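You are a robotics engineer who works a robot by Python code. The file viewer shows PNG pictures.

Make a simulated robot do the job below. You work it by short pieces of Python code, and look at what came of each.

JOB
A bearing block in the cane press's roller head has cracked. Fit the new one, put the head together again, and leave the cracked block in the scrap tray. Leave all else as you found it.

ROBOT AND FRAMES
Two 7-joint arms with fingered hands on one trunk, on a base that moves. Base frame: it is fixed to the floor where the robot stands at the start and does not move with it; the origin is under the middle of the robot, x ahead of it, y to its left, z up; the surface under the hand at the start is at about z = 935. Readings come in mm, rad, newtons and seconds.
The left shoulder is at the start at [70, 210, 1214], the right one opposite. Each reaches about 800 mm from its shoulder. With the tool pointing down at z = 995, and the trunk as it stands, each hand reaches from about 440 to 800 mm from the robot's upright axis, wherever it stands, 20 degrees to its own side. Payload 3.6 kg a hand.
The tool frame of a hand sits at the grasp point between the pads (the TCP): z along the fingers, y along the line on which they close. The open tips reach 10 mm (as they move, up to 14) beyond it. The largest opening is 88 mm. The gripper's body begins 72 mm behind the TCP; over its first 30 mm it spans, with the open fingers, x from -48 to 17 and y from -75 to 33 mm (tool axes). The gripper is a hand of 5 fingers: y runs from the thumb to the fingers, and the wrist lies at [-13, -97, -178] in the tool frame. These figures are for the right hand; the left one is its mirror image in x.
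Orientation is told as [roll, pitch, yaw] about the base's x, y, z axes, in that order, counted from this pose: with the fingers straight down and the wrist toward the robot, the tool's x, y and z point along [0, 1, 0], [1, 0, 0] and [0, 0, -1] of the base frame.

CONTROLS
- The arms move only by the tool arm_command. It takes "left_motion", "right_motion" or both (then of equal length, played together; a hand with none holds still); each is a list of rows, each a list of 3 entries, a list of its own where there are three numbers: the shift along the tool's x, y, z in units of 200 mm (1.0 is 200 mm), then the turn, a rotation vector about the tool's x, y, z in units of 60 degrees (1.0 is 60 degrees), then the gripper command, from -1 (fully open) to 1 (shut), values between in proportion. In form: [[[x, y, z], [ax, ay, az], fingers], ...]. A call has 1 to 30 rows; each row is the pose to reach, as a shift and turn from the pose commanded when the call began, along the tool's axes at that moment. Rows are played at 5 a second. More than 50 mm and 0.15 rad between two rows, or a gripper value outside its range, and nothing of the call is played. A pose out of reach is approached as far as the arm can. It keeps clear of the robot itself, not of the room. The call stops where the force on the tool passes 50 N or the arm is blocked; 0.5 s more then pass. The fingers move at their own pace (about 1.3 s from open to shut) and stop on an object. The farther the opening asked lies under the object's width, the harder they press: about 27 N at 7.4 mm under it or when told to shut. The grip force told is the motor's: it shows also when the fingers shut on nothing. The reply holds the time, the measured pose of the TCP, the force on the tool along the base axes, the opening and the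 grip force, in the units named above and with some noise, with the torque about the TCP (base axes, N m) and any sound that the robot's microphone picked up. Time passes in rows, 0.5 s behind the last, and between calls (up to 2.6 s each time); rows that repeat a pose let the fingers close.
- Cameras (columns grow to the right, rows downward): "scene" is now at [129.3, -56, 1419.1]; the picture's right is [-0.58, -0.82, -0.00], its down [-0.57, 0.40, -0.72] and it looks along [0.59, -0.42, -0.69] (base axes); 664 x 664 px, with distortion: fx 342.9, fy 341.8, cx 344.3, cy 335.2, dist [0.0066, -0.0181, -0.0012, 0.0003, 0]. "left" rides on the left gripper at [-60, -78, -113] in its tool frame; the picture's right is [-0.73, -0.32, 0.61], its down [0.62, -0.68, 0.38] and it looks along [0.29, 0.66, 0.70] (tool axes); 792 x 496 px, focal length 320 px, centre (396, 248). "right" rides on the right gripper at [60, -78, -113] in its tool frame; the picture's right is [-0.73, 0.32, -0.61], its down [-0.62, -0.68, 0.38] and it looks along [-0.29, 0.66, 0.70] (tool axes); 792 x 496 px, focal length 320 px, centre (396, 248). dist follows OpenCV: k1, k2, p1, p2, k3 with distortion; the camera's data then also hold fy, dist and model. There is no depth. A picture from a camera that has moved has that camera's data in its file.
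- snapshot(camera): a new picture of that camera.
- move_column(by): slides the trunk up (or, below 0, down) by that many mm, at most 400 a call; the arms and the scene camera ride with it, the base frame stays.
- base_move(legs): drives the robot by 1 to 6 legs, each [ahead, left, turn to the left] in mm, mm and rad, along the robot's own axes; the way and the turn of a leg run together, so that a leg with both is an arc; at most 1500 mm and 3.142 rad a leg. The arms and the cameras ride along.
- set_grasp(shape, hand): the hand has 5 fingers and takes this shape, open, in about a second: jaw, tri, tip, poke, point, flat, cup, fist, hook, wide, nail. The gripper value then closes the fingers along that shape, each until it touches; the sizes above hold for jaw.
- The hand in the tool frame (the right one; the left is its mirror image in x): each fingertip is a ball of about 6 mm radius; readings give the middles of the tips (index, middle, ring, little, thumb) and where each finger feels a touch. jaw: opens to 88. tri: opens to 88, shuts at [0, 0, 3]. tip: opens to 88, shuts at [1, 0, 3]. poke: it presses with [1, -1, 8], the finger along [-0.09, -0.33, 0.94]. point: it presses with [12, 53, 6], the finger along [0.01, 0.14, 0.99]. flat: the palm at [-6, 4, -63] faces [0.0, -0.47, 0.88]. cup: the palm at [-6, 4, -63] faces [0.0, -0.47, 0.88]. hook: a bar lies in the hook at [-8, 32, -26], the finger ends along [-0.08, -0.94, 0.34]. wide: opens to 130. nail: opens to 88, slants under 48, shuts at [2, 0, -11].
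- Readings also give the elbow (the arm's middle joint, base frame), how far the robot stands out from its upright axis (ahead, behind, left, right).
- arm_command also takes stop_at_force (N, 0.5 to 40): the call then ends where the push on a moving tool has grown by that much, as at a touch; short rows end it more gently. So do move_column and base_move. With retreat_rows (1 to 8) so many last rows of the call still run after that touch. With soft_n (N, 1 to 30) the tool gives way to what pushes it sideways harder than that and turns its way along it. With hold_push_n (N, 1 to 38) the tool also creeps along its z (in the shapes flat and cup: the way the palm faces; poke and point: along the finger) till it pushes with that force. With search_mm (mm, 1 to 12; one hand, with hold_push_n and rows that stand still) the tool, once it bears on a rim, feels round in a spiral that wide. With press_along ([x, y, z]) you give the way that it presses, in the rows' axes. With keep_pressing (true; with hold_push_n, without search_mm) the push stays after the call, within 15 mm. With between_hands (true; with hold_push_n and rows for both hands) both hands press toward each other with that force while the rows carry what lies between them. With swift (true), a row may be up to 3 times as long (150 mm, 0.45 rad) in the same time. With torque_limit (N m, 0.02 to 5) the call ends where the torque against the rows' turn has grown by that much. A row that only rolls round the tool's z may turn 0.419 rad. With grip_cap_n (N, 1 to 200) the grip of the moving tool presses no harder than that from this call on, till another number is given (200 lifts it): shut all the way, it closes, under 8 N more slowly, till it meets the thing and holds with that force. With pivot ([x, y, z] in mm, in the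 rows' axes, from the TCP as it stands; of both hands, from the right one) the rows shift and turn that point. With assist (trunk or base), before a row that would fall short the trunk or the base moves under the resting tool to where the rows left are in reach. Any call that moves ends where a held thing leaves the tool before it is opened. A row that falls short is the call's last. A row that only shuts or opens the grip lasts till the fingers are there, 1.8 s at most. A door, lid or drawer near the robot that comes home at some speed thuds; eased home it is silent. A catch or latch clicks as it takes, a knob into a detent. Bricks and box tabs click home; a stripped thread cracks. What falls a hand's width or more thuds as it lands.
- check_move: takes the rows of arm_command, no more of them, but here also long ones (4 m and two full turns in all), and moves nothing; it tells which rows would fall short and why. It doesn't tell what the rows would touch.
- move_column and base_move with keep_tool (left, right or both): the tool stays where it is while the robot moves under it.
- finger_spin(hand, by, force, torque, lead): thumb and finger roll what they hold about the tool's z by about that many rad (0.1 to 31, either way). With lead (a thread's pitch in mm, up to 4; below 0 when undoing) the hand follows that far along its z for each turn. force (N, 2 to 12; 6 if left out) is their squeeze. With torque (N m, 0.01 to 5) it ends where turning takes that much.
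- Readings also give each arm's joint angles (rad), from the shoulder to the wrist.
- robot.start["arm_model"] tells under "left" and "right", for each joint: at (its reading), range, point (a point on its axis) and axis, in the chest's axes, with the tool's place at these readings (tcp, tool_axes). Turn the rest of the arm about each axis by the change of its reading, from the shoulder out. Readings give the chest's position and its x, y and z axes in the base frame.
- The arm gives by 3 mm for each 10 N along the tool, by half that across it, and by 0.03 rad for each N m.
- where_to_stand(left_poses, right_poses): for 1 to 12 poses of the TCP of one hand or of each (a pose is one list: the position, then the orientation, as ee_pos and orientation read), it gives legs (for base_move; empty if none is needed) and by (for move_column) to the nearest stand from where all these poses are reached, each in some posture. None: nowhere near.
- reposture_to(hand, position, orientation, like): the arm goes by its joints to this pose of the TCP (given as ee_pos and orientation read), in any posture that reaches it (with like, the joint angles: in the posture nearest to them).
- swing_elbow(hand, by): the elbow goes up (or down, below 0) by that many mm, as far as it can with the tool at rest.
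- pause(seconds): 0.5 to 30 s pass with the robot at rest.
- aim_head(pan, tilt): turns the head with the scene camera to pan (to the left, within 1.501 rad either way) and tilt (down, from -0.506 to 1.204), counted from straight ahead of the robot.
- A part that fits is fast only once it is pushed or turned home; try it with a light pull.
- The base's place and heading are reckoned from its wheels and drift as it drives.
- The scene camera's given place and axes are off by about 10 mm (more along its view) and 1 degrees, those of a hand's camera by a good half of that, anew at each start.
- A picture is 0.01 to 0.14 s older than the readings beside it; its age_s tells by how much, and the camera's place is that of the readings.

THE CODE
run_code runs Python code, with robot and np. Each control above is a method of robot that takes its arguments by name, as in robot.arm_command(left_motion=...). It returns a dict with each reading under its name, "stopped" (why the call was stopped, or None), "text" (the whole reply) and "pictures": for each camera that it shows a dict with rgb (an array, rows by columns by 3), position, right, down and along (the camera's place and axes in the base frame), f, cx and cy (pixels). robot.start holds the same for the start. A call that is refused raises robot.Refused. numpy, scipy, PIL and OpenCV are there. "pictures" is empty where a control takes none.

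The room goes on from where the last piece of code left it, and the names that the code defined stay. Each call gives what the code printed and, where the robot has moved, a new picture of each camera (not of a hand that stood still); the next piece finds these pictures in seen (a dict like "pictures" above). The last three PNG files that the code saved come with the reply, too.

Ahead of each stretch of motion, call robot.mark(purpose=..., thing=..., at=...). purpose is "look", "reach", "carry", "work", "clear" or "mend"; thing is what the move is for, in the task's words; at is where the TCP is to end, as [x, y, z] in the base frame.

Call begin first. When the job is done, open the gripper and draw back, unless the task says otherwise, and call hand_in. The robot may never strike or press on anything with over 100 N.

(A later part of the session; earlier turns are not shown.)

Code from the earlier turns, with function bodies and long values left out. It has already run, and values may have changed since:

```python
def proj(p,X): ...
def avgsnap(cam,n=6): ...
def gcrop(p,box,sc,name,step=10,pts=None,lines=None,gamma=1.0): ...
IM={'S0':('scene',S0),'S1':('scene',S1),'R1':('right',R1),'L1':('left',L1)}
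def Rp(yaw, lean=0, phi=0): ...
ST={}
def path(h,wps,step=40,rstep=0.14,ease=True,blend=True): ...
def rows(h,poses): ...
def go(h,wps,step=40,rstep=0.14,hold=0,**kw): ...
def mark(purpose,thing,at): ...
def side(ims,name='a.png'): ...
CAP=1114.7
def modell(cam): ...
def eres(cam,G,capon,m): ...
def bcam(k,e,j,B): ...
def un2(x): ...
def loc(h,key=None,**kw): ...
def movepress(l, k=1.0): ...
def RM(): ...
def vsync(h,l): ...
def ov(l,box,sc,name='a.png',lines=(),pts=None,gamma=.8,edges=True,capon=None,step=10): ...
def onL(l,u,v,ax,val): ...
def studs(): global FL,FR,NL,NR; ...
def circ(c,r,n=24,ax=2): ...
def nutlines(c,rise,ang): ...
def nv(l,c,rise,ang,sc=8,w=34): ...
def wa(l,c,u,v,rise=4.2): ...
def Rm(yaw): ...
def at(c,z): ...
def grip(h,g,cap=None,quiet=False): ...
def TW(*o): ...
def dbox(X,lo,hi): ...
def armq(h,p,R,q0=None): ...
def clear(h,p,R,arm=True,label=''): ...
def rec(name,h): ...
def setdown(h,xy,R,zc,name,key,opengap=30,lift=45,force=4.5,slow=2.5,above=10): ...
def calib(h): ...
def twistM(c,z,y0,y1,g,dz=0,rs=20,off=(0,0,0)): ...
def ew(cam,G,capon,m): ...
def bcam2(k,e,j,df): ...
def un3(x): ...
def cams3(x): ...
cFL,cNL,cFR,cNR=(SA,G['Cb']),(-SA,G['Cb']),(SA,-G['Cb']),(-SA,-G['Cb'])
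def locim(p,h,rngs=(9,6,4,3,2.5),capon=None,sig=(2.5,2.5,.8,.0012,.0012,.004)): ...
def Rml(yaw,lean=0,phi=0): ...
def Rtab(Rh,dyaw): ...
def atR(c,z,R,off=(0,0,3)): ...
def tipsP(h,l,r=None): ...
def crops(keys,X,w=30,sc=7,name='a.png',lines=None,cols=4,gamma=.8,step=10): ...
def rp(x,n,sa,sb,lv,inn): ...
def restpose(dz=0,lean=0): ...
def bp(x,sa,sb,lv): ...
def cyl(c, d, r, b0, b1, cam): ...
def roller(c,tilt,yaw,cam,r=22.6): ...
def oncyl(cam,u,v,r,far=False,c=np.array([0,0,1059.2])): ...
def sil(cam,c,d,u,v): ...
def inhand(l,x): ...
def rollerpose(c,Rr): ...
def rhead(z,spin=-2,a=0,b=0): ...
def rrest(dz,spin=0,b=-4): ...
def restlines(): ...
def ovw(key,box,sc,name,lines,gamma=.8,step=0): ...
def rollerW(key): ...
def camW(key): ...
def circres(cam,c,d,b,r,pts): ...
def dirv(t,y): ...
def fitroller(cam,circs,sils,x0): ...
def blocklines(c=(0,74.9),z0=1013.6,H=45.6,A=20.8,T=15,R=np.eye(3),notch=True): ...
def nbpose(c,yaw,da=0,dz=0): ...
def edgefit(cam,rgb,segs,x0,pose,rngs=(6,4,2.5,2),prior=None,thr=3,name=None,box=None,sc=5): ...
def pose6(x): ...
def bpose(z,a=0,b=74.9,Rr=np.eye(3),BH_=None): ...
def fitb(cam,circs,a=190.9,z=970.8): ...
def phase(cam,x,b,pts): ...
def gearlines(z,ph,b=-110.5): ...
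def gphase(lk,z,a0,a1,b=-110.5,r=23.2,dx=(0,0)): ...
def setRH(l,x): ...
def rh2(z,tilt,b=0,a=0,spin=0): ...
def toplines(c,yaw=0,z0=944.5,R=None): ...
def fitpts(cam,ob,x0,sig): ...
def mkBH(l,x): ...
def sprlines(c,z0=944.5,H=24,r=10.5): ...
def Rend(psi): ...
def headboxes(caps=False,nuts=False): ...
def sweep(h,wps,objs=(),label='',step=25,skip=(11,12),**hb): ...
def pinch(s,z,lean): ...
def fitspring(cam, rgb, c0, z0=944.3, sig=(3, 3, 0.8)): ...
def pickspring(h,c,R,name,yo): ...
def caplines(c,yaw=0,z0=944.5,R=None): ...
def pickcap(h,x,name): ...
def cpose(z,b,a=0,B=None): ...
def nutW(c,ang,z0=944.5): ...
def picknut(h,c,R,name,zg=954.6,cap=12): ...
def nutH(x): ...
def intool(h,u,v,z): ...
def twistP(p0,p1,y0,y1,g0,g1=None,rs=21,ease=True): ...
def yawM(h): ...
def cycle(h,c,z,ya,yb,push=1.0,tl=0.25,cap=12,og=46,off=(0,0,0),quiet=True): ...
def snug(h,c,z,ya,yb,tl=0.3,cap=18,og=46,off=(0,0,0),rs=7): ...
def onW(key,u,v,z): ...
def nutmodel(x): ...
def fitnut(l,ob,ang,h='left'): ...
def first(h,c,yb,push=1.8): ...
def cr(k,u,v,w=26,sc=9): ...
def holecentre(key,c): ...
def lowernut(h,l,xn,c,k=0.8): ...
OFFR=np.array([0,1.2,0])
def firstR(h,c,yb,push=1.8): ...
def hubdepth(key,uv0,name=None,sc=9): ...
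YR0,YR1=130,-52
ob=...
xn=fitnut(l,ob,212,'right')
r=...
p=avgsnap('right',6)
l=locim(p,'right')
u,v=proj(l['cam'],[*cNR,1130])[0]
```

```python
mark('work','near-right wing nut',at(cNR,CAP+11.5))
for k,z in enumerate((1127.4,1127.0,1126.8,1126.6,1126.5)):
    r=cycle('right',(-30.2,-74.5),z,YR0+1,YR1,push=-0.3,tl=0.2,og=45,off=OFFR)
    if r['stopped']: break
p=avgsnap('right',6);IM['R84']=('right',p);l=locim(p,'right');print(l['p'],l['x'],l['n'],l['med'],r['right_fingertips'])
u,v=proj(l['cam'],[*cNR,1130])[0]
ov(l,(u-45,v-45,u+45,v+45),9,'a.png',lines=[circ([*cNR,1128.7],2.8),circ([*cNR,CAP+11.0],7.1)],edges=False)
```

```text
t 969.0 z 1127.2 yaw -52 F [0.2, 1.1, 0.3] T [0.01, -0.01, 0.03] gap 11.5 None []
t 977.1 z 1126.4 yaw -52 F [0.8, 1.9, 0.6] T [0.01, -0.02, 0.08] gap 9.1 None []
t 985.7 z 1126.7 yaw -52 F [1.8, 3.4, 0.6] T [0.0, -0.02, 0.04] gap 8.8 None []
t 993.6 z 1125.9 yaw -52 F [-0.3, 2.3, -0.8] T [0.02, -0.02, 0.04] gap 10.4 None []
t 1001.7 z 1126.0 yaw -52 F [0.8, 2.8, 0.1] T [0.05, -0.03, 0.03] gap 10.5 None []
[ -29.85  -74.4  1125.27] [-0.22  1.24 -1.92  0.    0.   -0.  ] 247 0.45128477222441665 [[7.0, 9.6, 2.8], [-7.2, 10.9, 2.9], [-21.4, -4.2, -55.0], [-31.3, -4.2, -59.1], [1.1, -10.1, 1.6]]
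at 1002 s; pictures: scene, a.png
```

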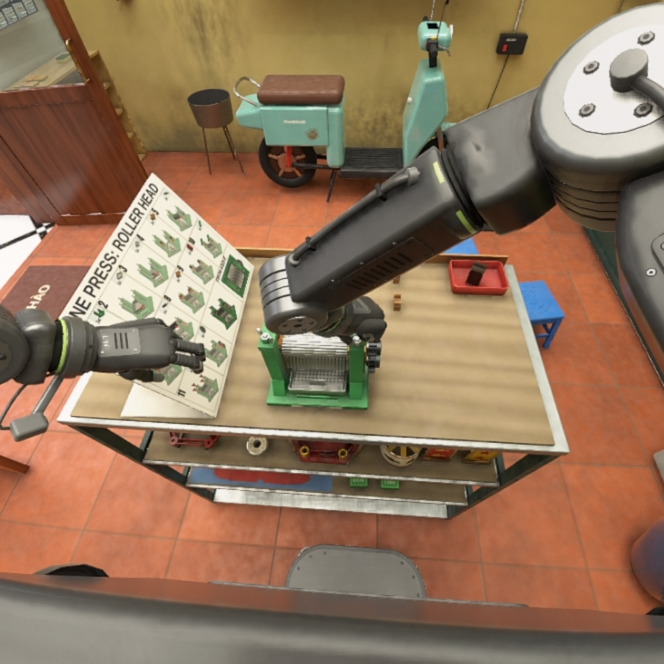

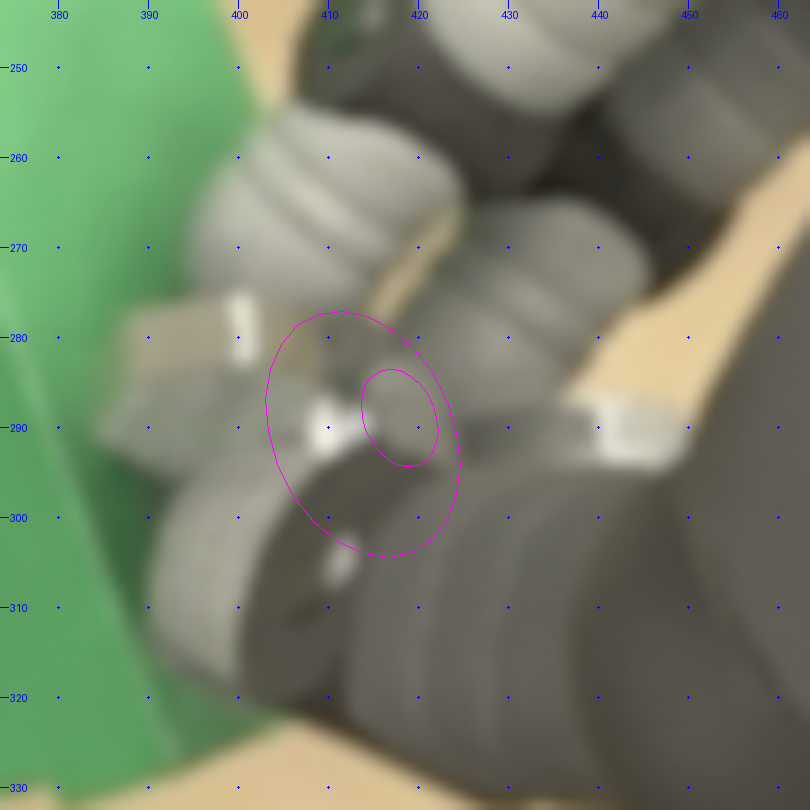

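```python
r=snug('right',(-30.2,-74.5),1126.6,128,-52,tl=0.31,og=45,off=OFFR)
p=avgsnap('right',6);IM['R85']=('right',p);l=locim(p,'right');print(l['p'],l['x'],l['n'],l['med'])
u,v=proj(l['cam'],[*cNR,1130])[0]
ov(l,(u-50,v-50,u+50,v+50),8,'a.png',lines=[circ([*cNR,1128.7],2.8),circ([*cNR,CAP+11.0],7.1)],edges=False)
```

```text
gripped [-2.4, -0.7, 0.4] [0.03, 0.02, 0.04] 11.5 18.1
t=1013.6 right P=[ -37.37  -77.84 1127.5 ] ori=[  0.06   0.17 -19.07] F=[ 1.15  9.69 -0.2 ] T=[ 0.05 -0.06  0.34] gap=9.5 gf=17.1 stop=stopped in row 23 (right hand): the torque grew by the amount asked; the commanded pose is now the measured one | cam P=[ -37.29  -76.97 1128.56] cmd=[ -37.33  -77.4  1128.03]
   > right_touch: [[2.9, 3.3, 2.3], [-9.8, 11.8, 4.2], -, -, [0.3, -7.1, 0.6]]
   > right joints allow a turn about the tool's z of: [1.222, -1.571]
   > stopped in row 23 (right hand): the torque grew by the amount asked; the commanded pose is now the measured one
[[6.2, 5.3, 2.3], [-8.2, 13.4, 3.4], [-21.4, -3.5, -54.8], [-31.5, -5.4, -59.6], [-1.2, -9.4, 1.4]] yaw -19.76294737652802
[ -28.38  -71.88 1127.8 ] [ 1.18  0.94 -0.79 -0.    0.    0.  ] 316 0.6739444844620848
at 1014 s; pictures: scene, right, a.png
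```

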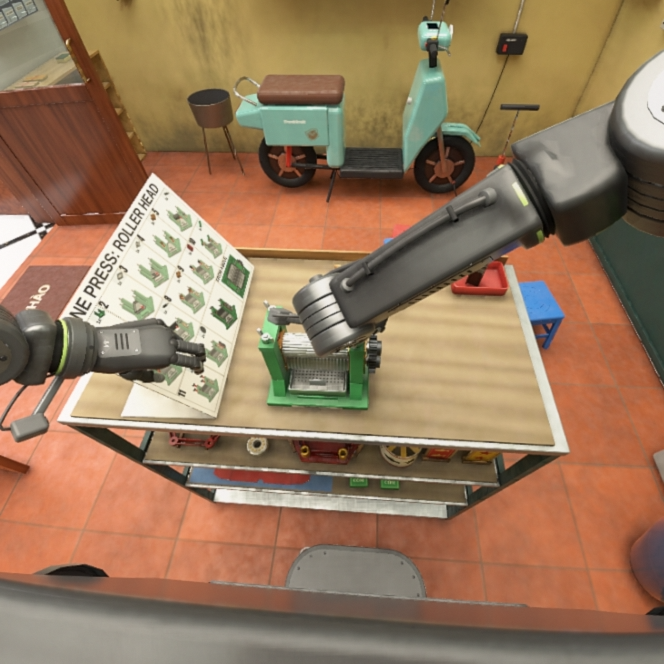

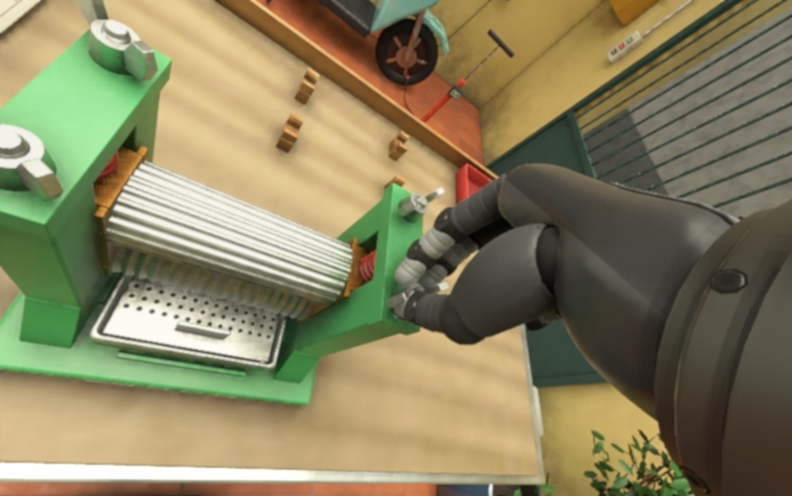

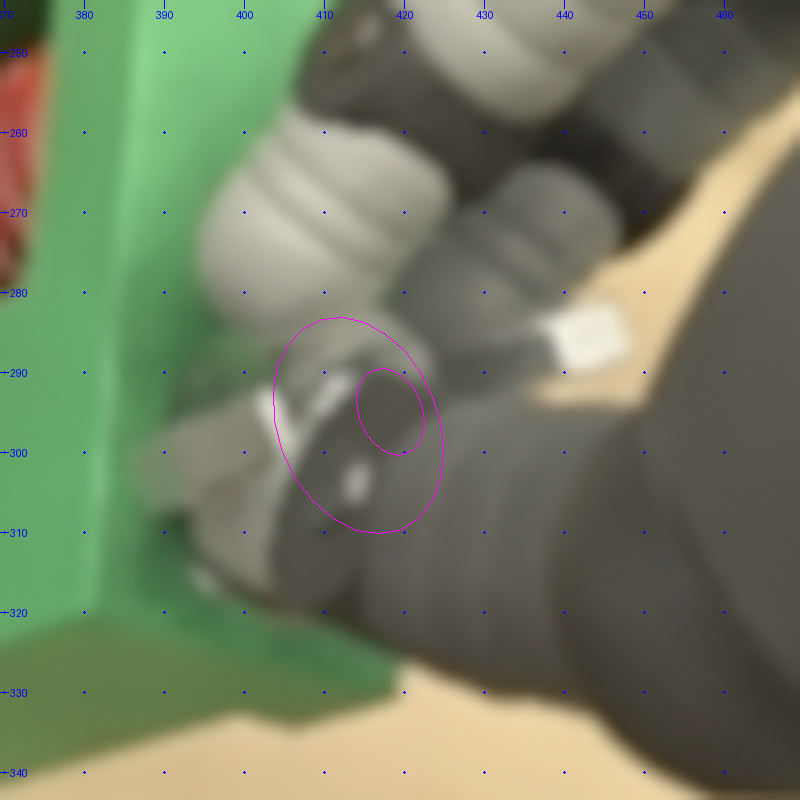

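```python
print(wa(l,cNR,443.2,285.6,0))
p0=ST['right']['p'].copy()
wps=[(p0+[0,0,16],None,44),(p0+[-5,-8,35],Rm(-12),44),((-85,-160,1165),Rp(28,6),60),((-110,-250,1150),Rp(62,12),88)]
mark('clear','near-right wing nut',wps[-1][0])
r=grip('right',44,quiet=True);print(r['right_force'],r['right_ft_torque'])
ST0=dict(ST['right']);ST['right']=dict(p=wps[1][0],R=wps[1][1],g=44)
sweep('right',wps[2:],caps=True,nuts=True,label='back');ST['right']=ST0
c=robot.check_move(right_motion=rows('right',path('right',wps,34)))['text'];print(c)
if c.startswith('every row is in reach'):
    r=go('right',wps,step=34)
```

```text
(np.float64(-58.7), np.float64(14.7))
[-0.5, 0.7, 0.5] [0.0, 0.01, 0.01]
back 15 rows {'sheet': (321, 8, 0), 'head': (15, 19, 0), 'table': (195, 20, 14), 'ikmargin': (4, 0, 11)}
every row is in reach
right fingertips at the last pose, as now bent (base frame): [[354.0, -366.0, 1147.0], [364.0, -375.0, 1150.0], [340.0, -406.0, 1198.0], [344.0, -412.0, 1205.0], [320.0, -411.0, 1143.0]]
t=1019.6 right P=[-111.92 -252.37 1148.4 ] ori=[-10.54  -5.96  62.17] F=[-0.11 -0.98 -0.7 ] T=[0.   0.   0.03] gap=86.7 gf=0.0 stop=None | cam P=[-109.36 -249.99 1148.59] cmd=[-110. -250. 1150.]
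   > right joints allow a turn about the tool's z of: [0.175, 0.0]
at 1020 s; pictures: scene, right
```

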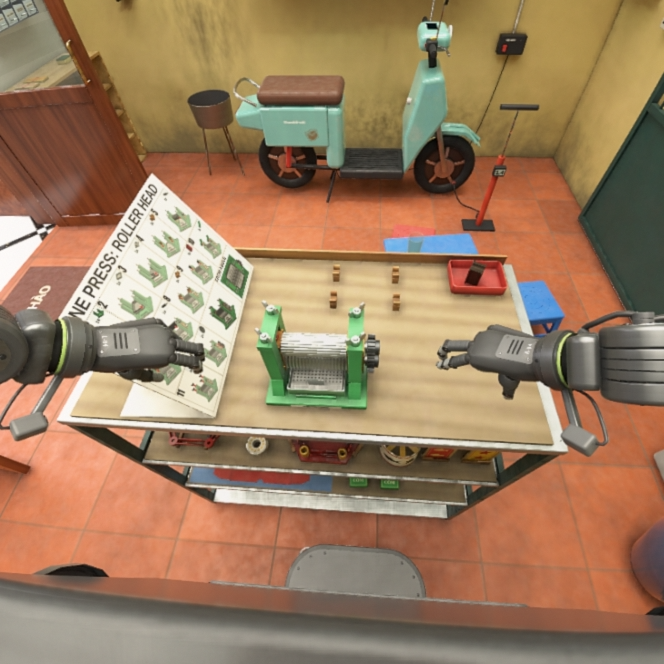

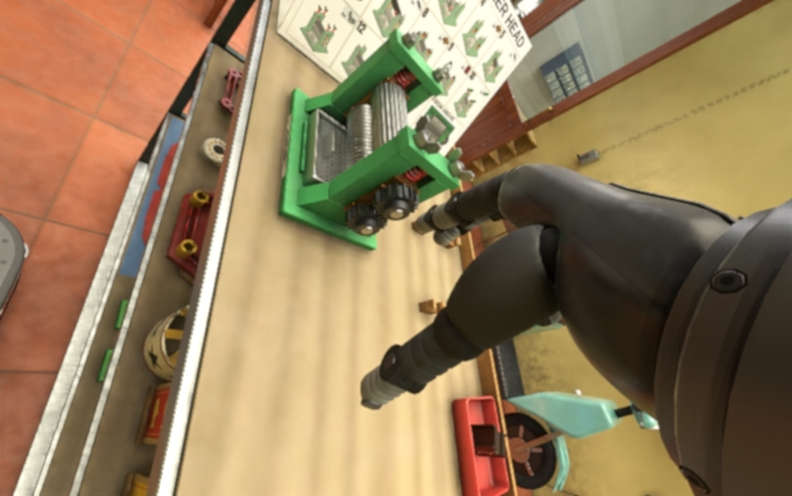

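```python
IM['S10']=('scene',avgsnap('scene',8));IM['L100']=('left',avgsnap('left',6));IM['R86']=('right',avgsnap('right',6))
a=gcrop(IM['S2'][1],(40,160,580,470),1.6,None,step=0);b=gcrop(IM['S10'][1],(40,160,580,470),1.6,None,step=0)
side([a,b],'a.png')
a=gcrop(IM['S3'][1],(235,285,405,420),4.5,None,step=0);b=gcrop(IM['S10'][1],(235,285,405,420),4.5,None,step=0)
side([a,b],'b.png')
a=gcrop(IM['R86'][1],(270,20,490,260),3.5,None,step=0);b=gcrop(IM['L100'][1],(320,110,540,350),3.5,None,step=0)
side([a,b],'c.png')
for k,h in (('L100','left'),('R86','right')):
    ll=locim(IM[k][1],h);print(k,ll['x'][:3],np.degrees(ll['x'][3:]),ll['n'],ll['med'])
```

```text
L100 [0.06 1.23 0.14] [-0.   -0.03 -0.06] 362 0.48795761562215656
R86 [ 0.08 -1.76  0.39] [ 0.08 -0.03  0.1 ] 321 0.48382133885956896
at 1020 s; pictures: a.png, b.png, c.png
```

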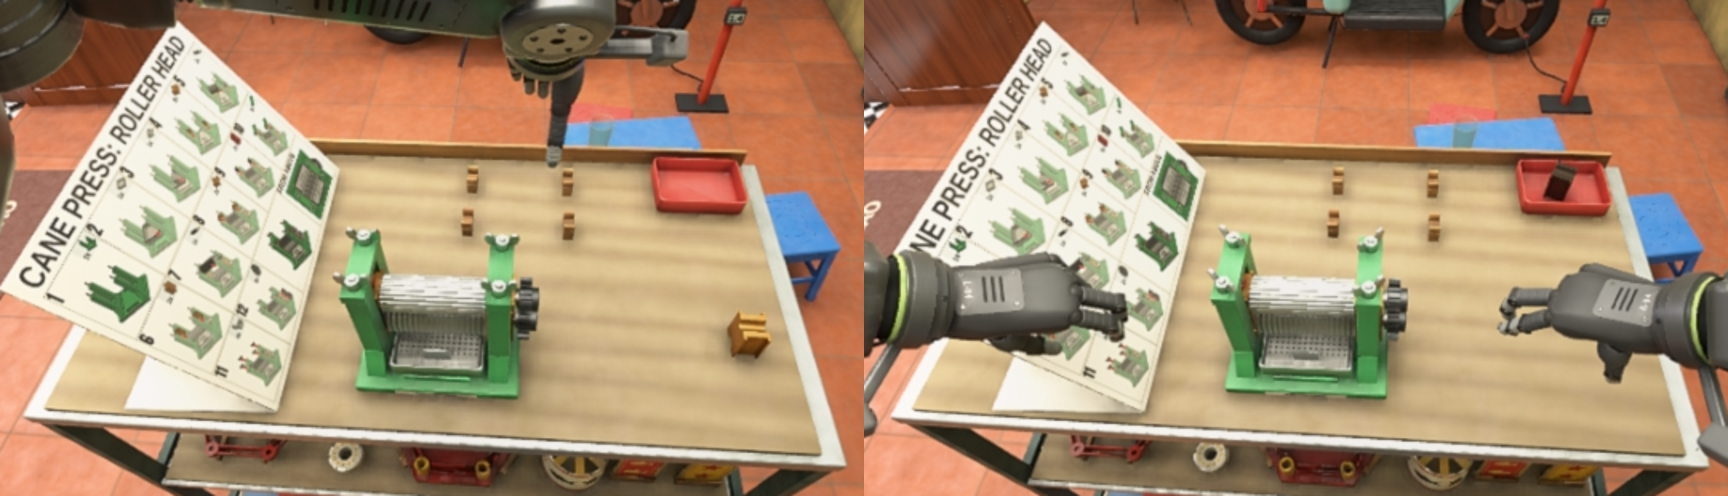

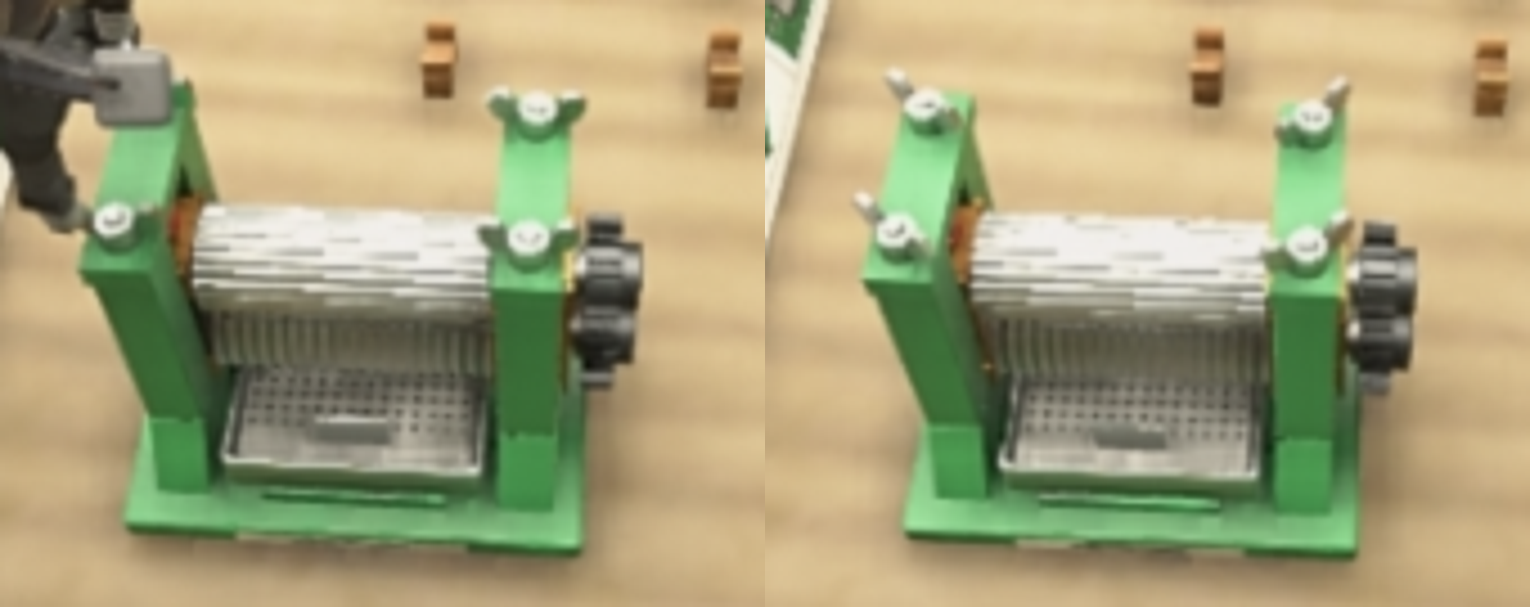

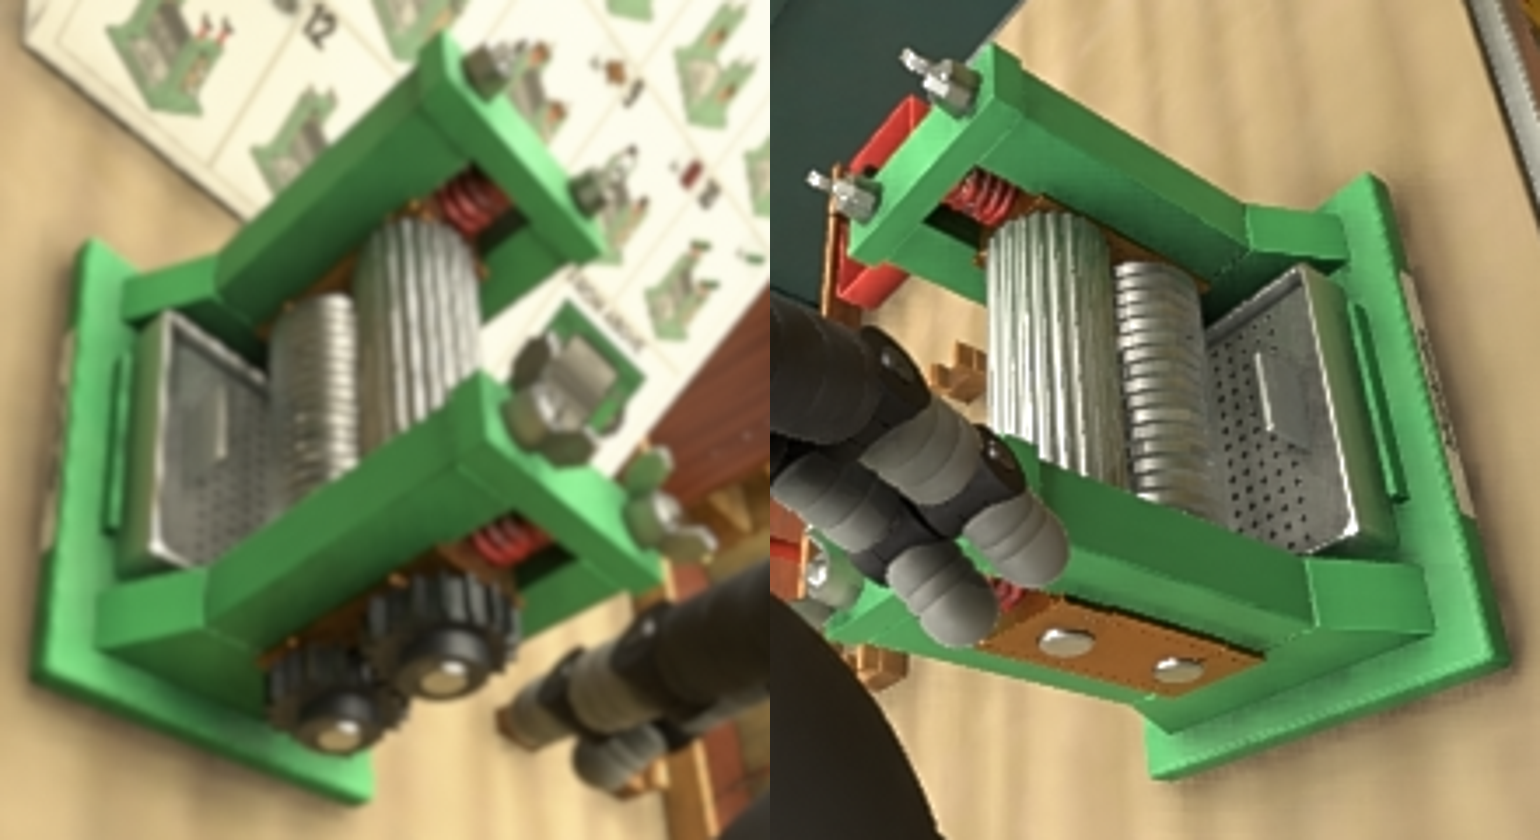

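```python
a=gcrop(IM['S10'][1],(440,250,515,305),9,None,step=0);b=gcrop(IM['R84'][1],(345,50,445,135),6,None,step=0,gamma=.7)
side([a,b],'a.png')
a=gcrop(IM['R70'][1],(390,20,620,230),3.5,None,step=0,gamma=.7);b=gcrop(IM['R81'][1],(240,320,400,450),5,None,step=0,gamma=.7)
side([a,b],'b.png')
mark('clear','hands clear of the roller head',ST['left']['p'])
r=grip('left',88)
```

```text
t=1021.0 left P=[-136.22  163.33 1170.6 ] ori=[ 13.87  -5.44 -68.92] F=[-1.27 -0.29 -0.5 ] T=[-0.    0.01 -0.02] gap=87.9 gf=0.1 stop=None | cam P=[-134.88  163.47 1169.56] cmd=[-135.  165. 1170.]
   > left_mean force: [0.13, 0.06, 0.0]
   > right_mean force: [-0.1, 0.01, -0.05]
   > left joints allow a turn about the tool's z of: [2.967, -0.349]
[[-6.7, 49.3, 1.8], [6.7, 50.5, 3.1], [21.6, -5.6, -47.3], [30.0, -6.6, -52.2], [-0.3, -50.8, 1.2]]
at 1021 s; pictures: scene, left, a.png, b.png
```

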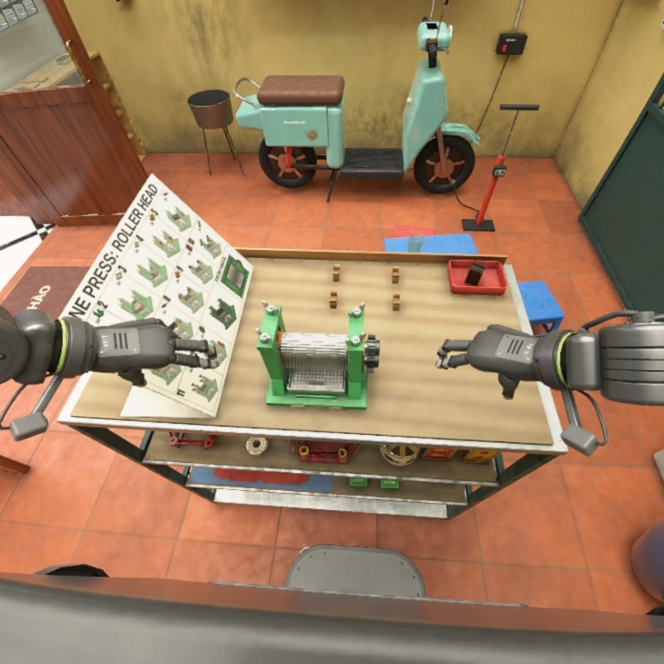

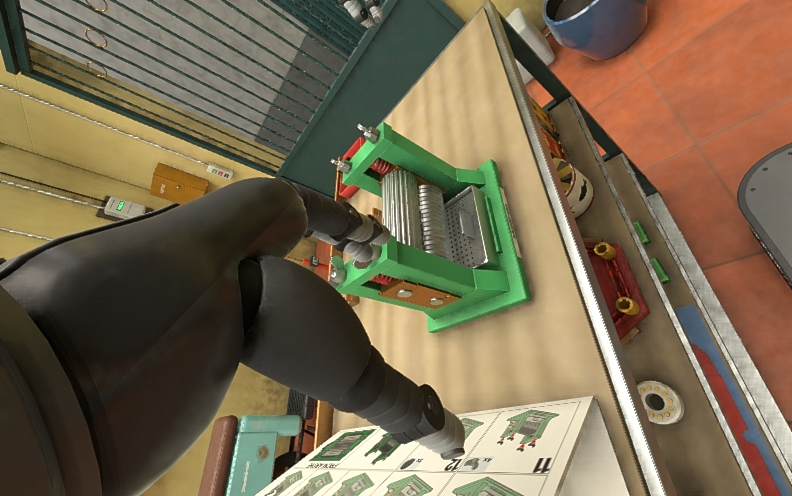

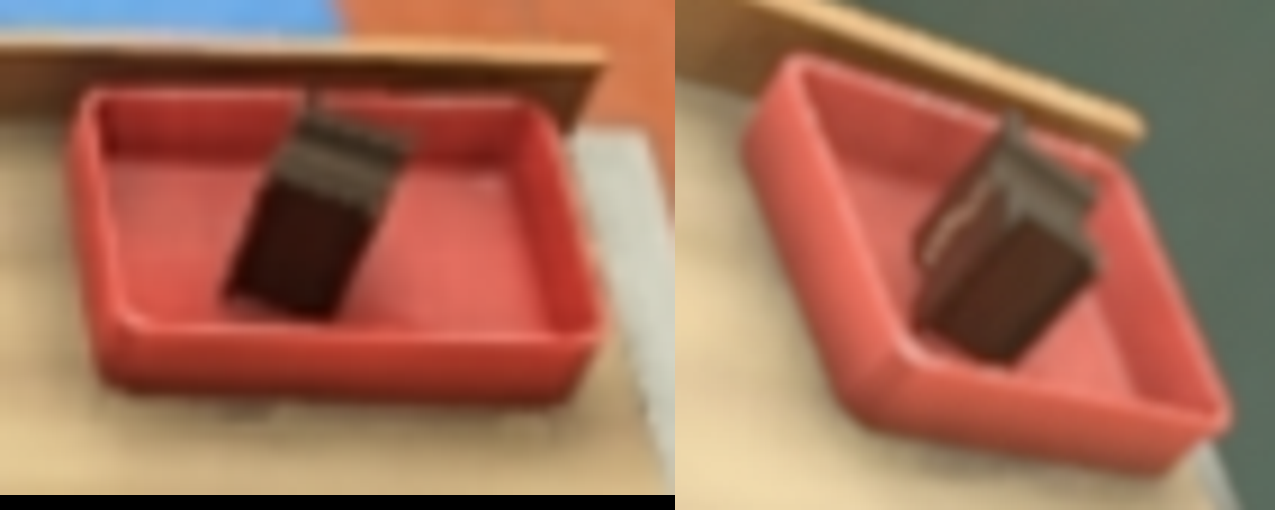

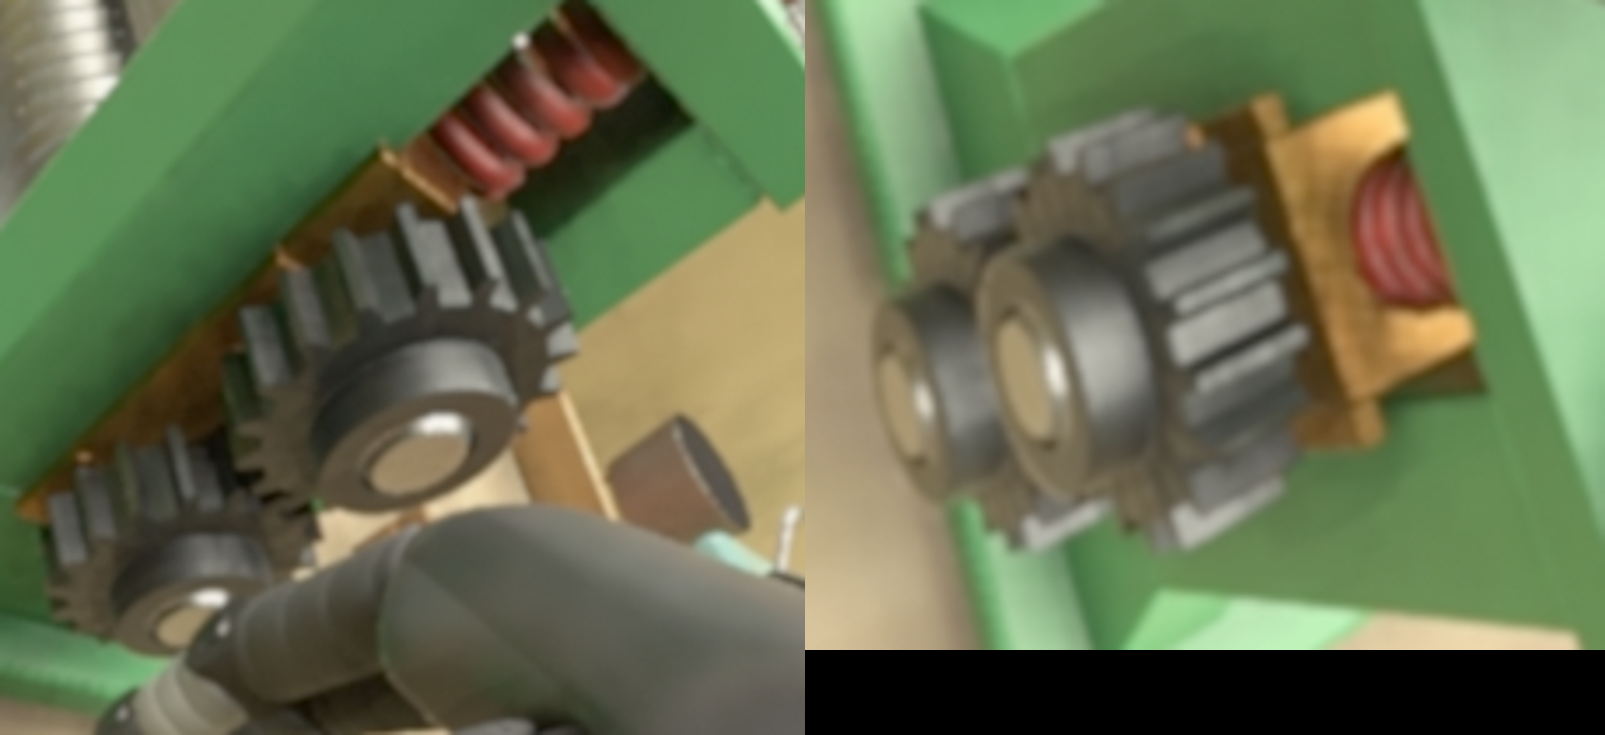

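Request:
hand_in()

```text
Handed in.
```

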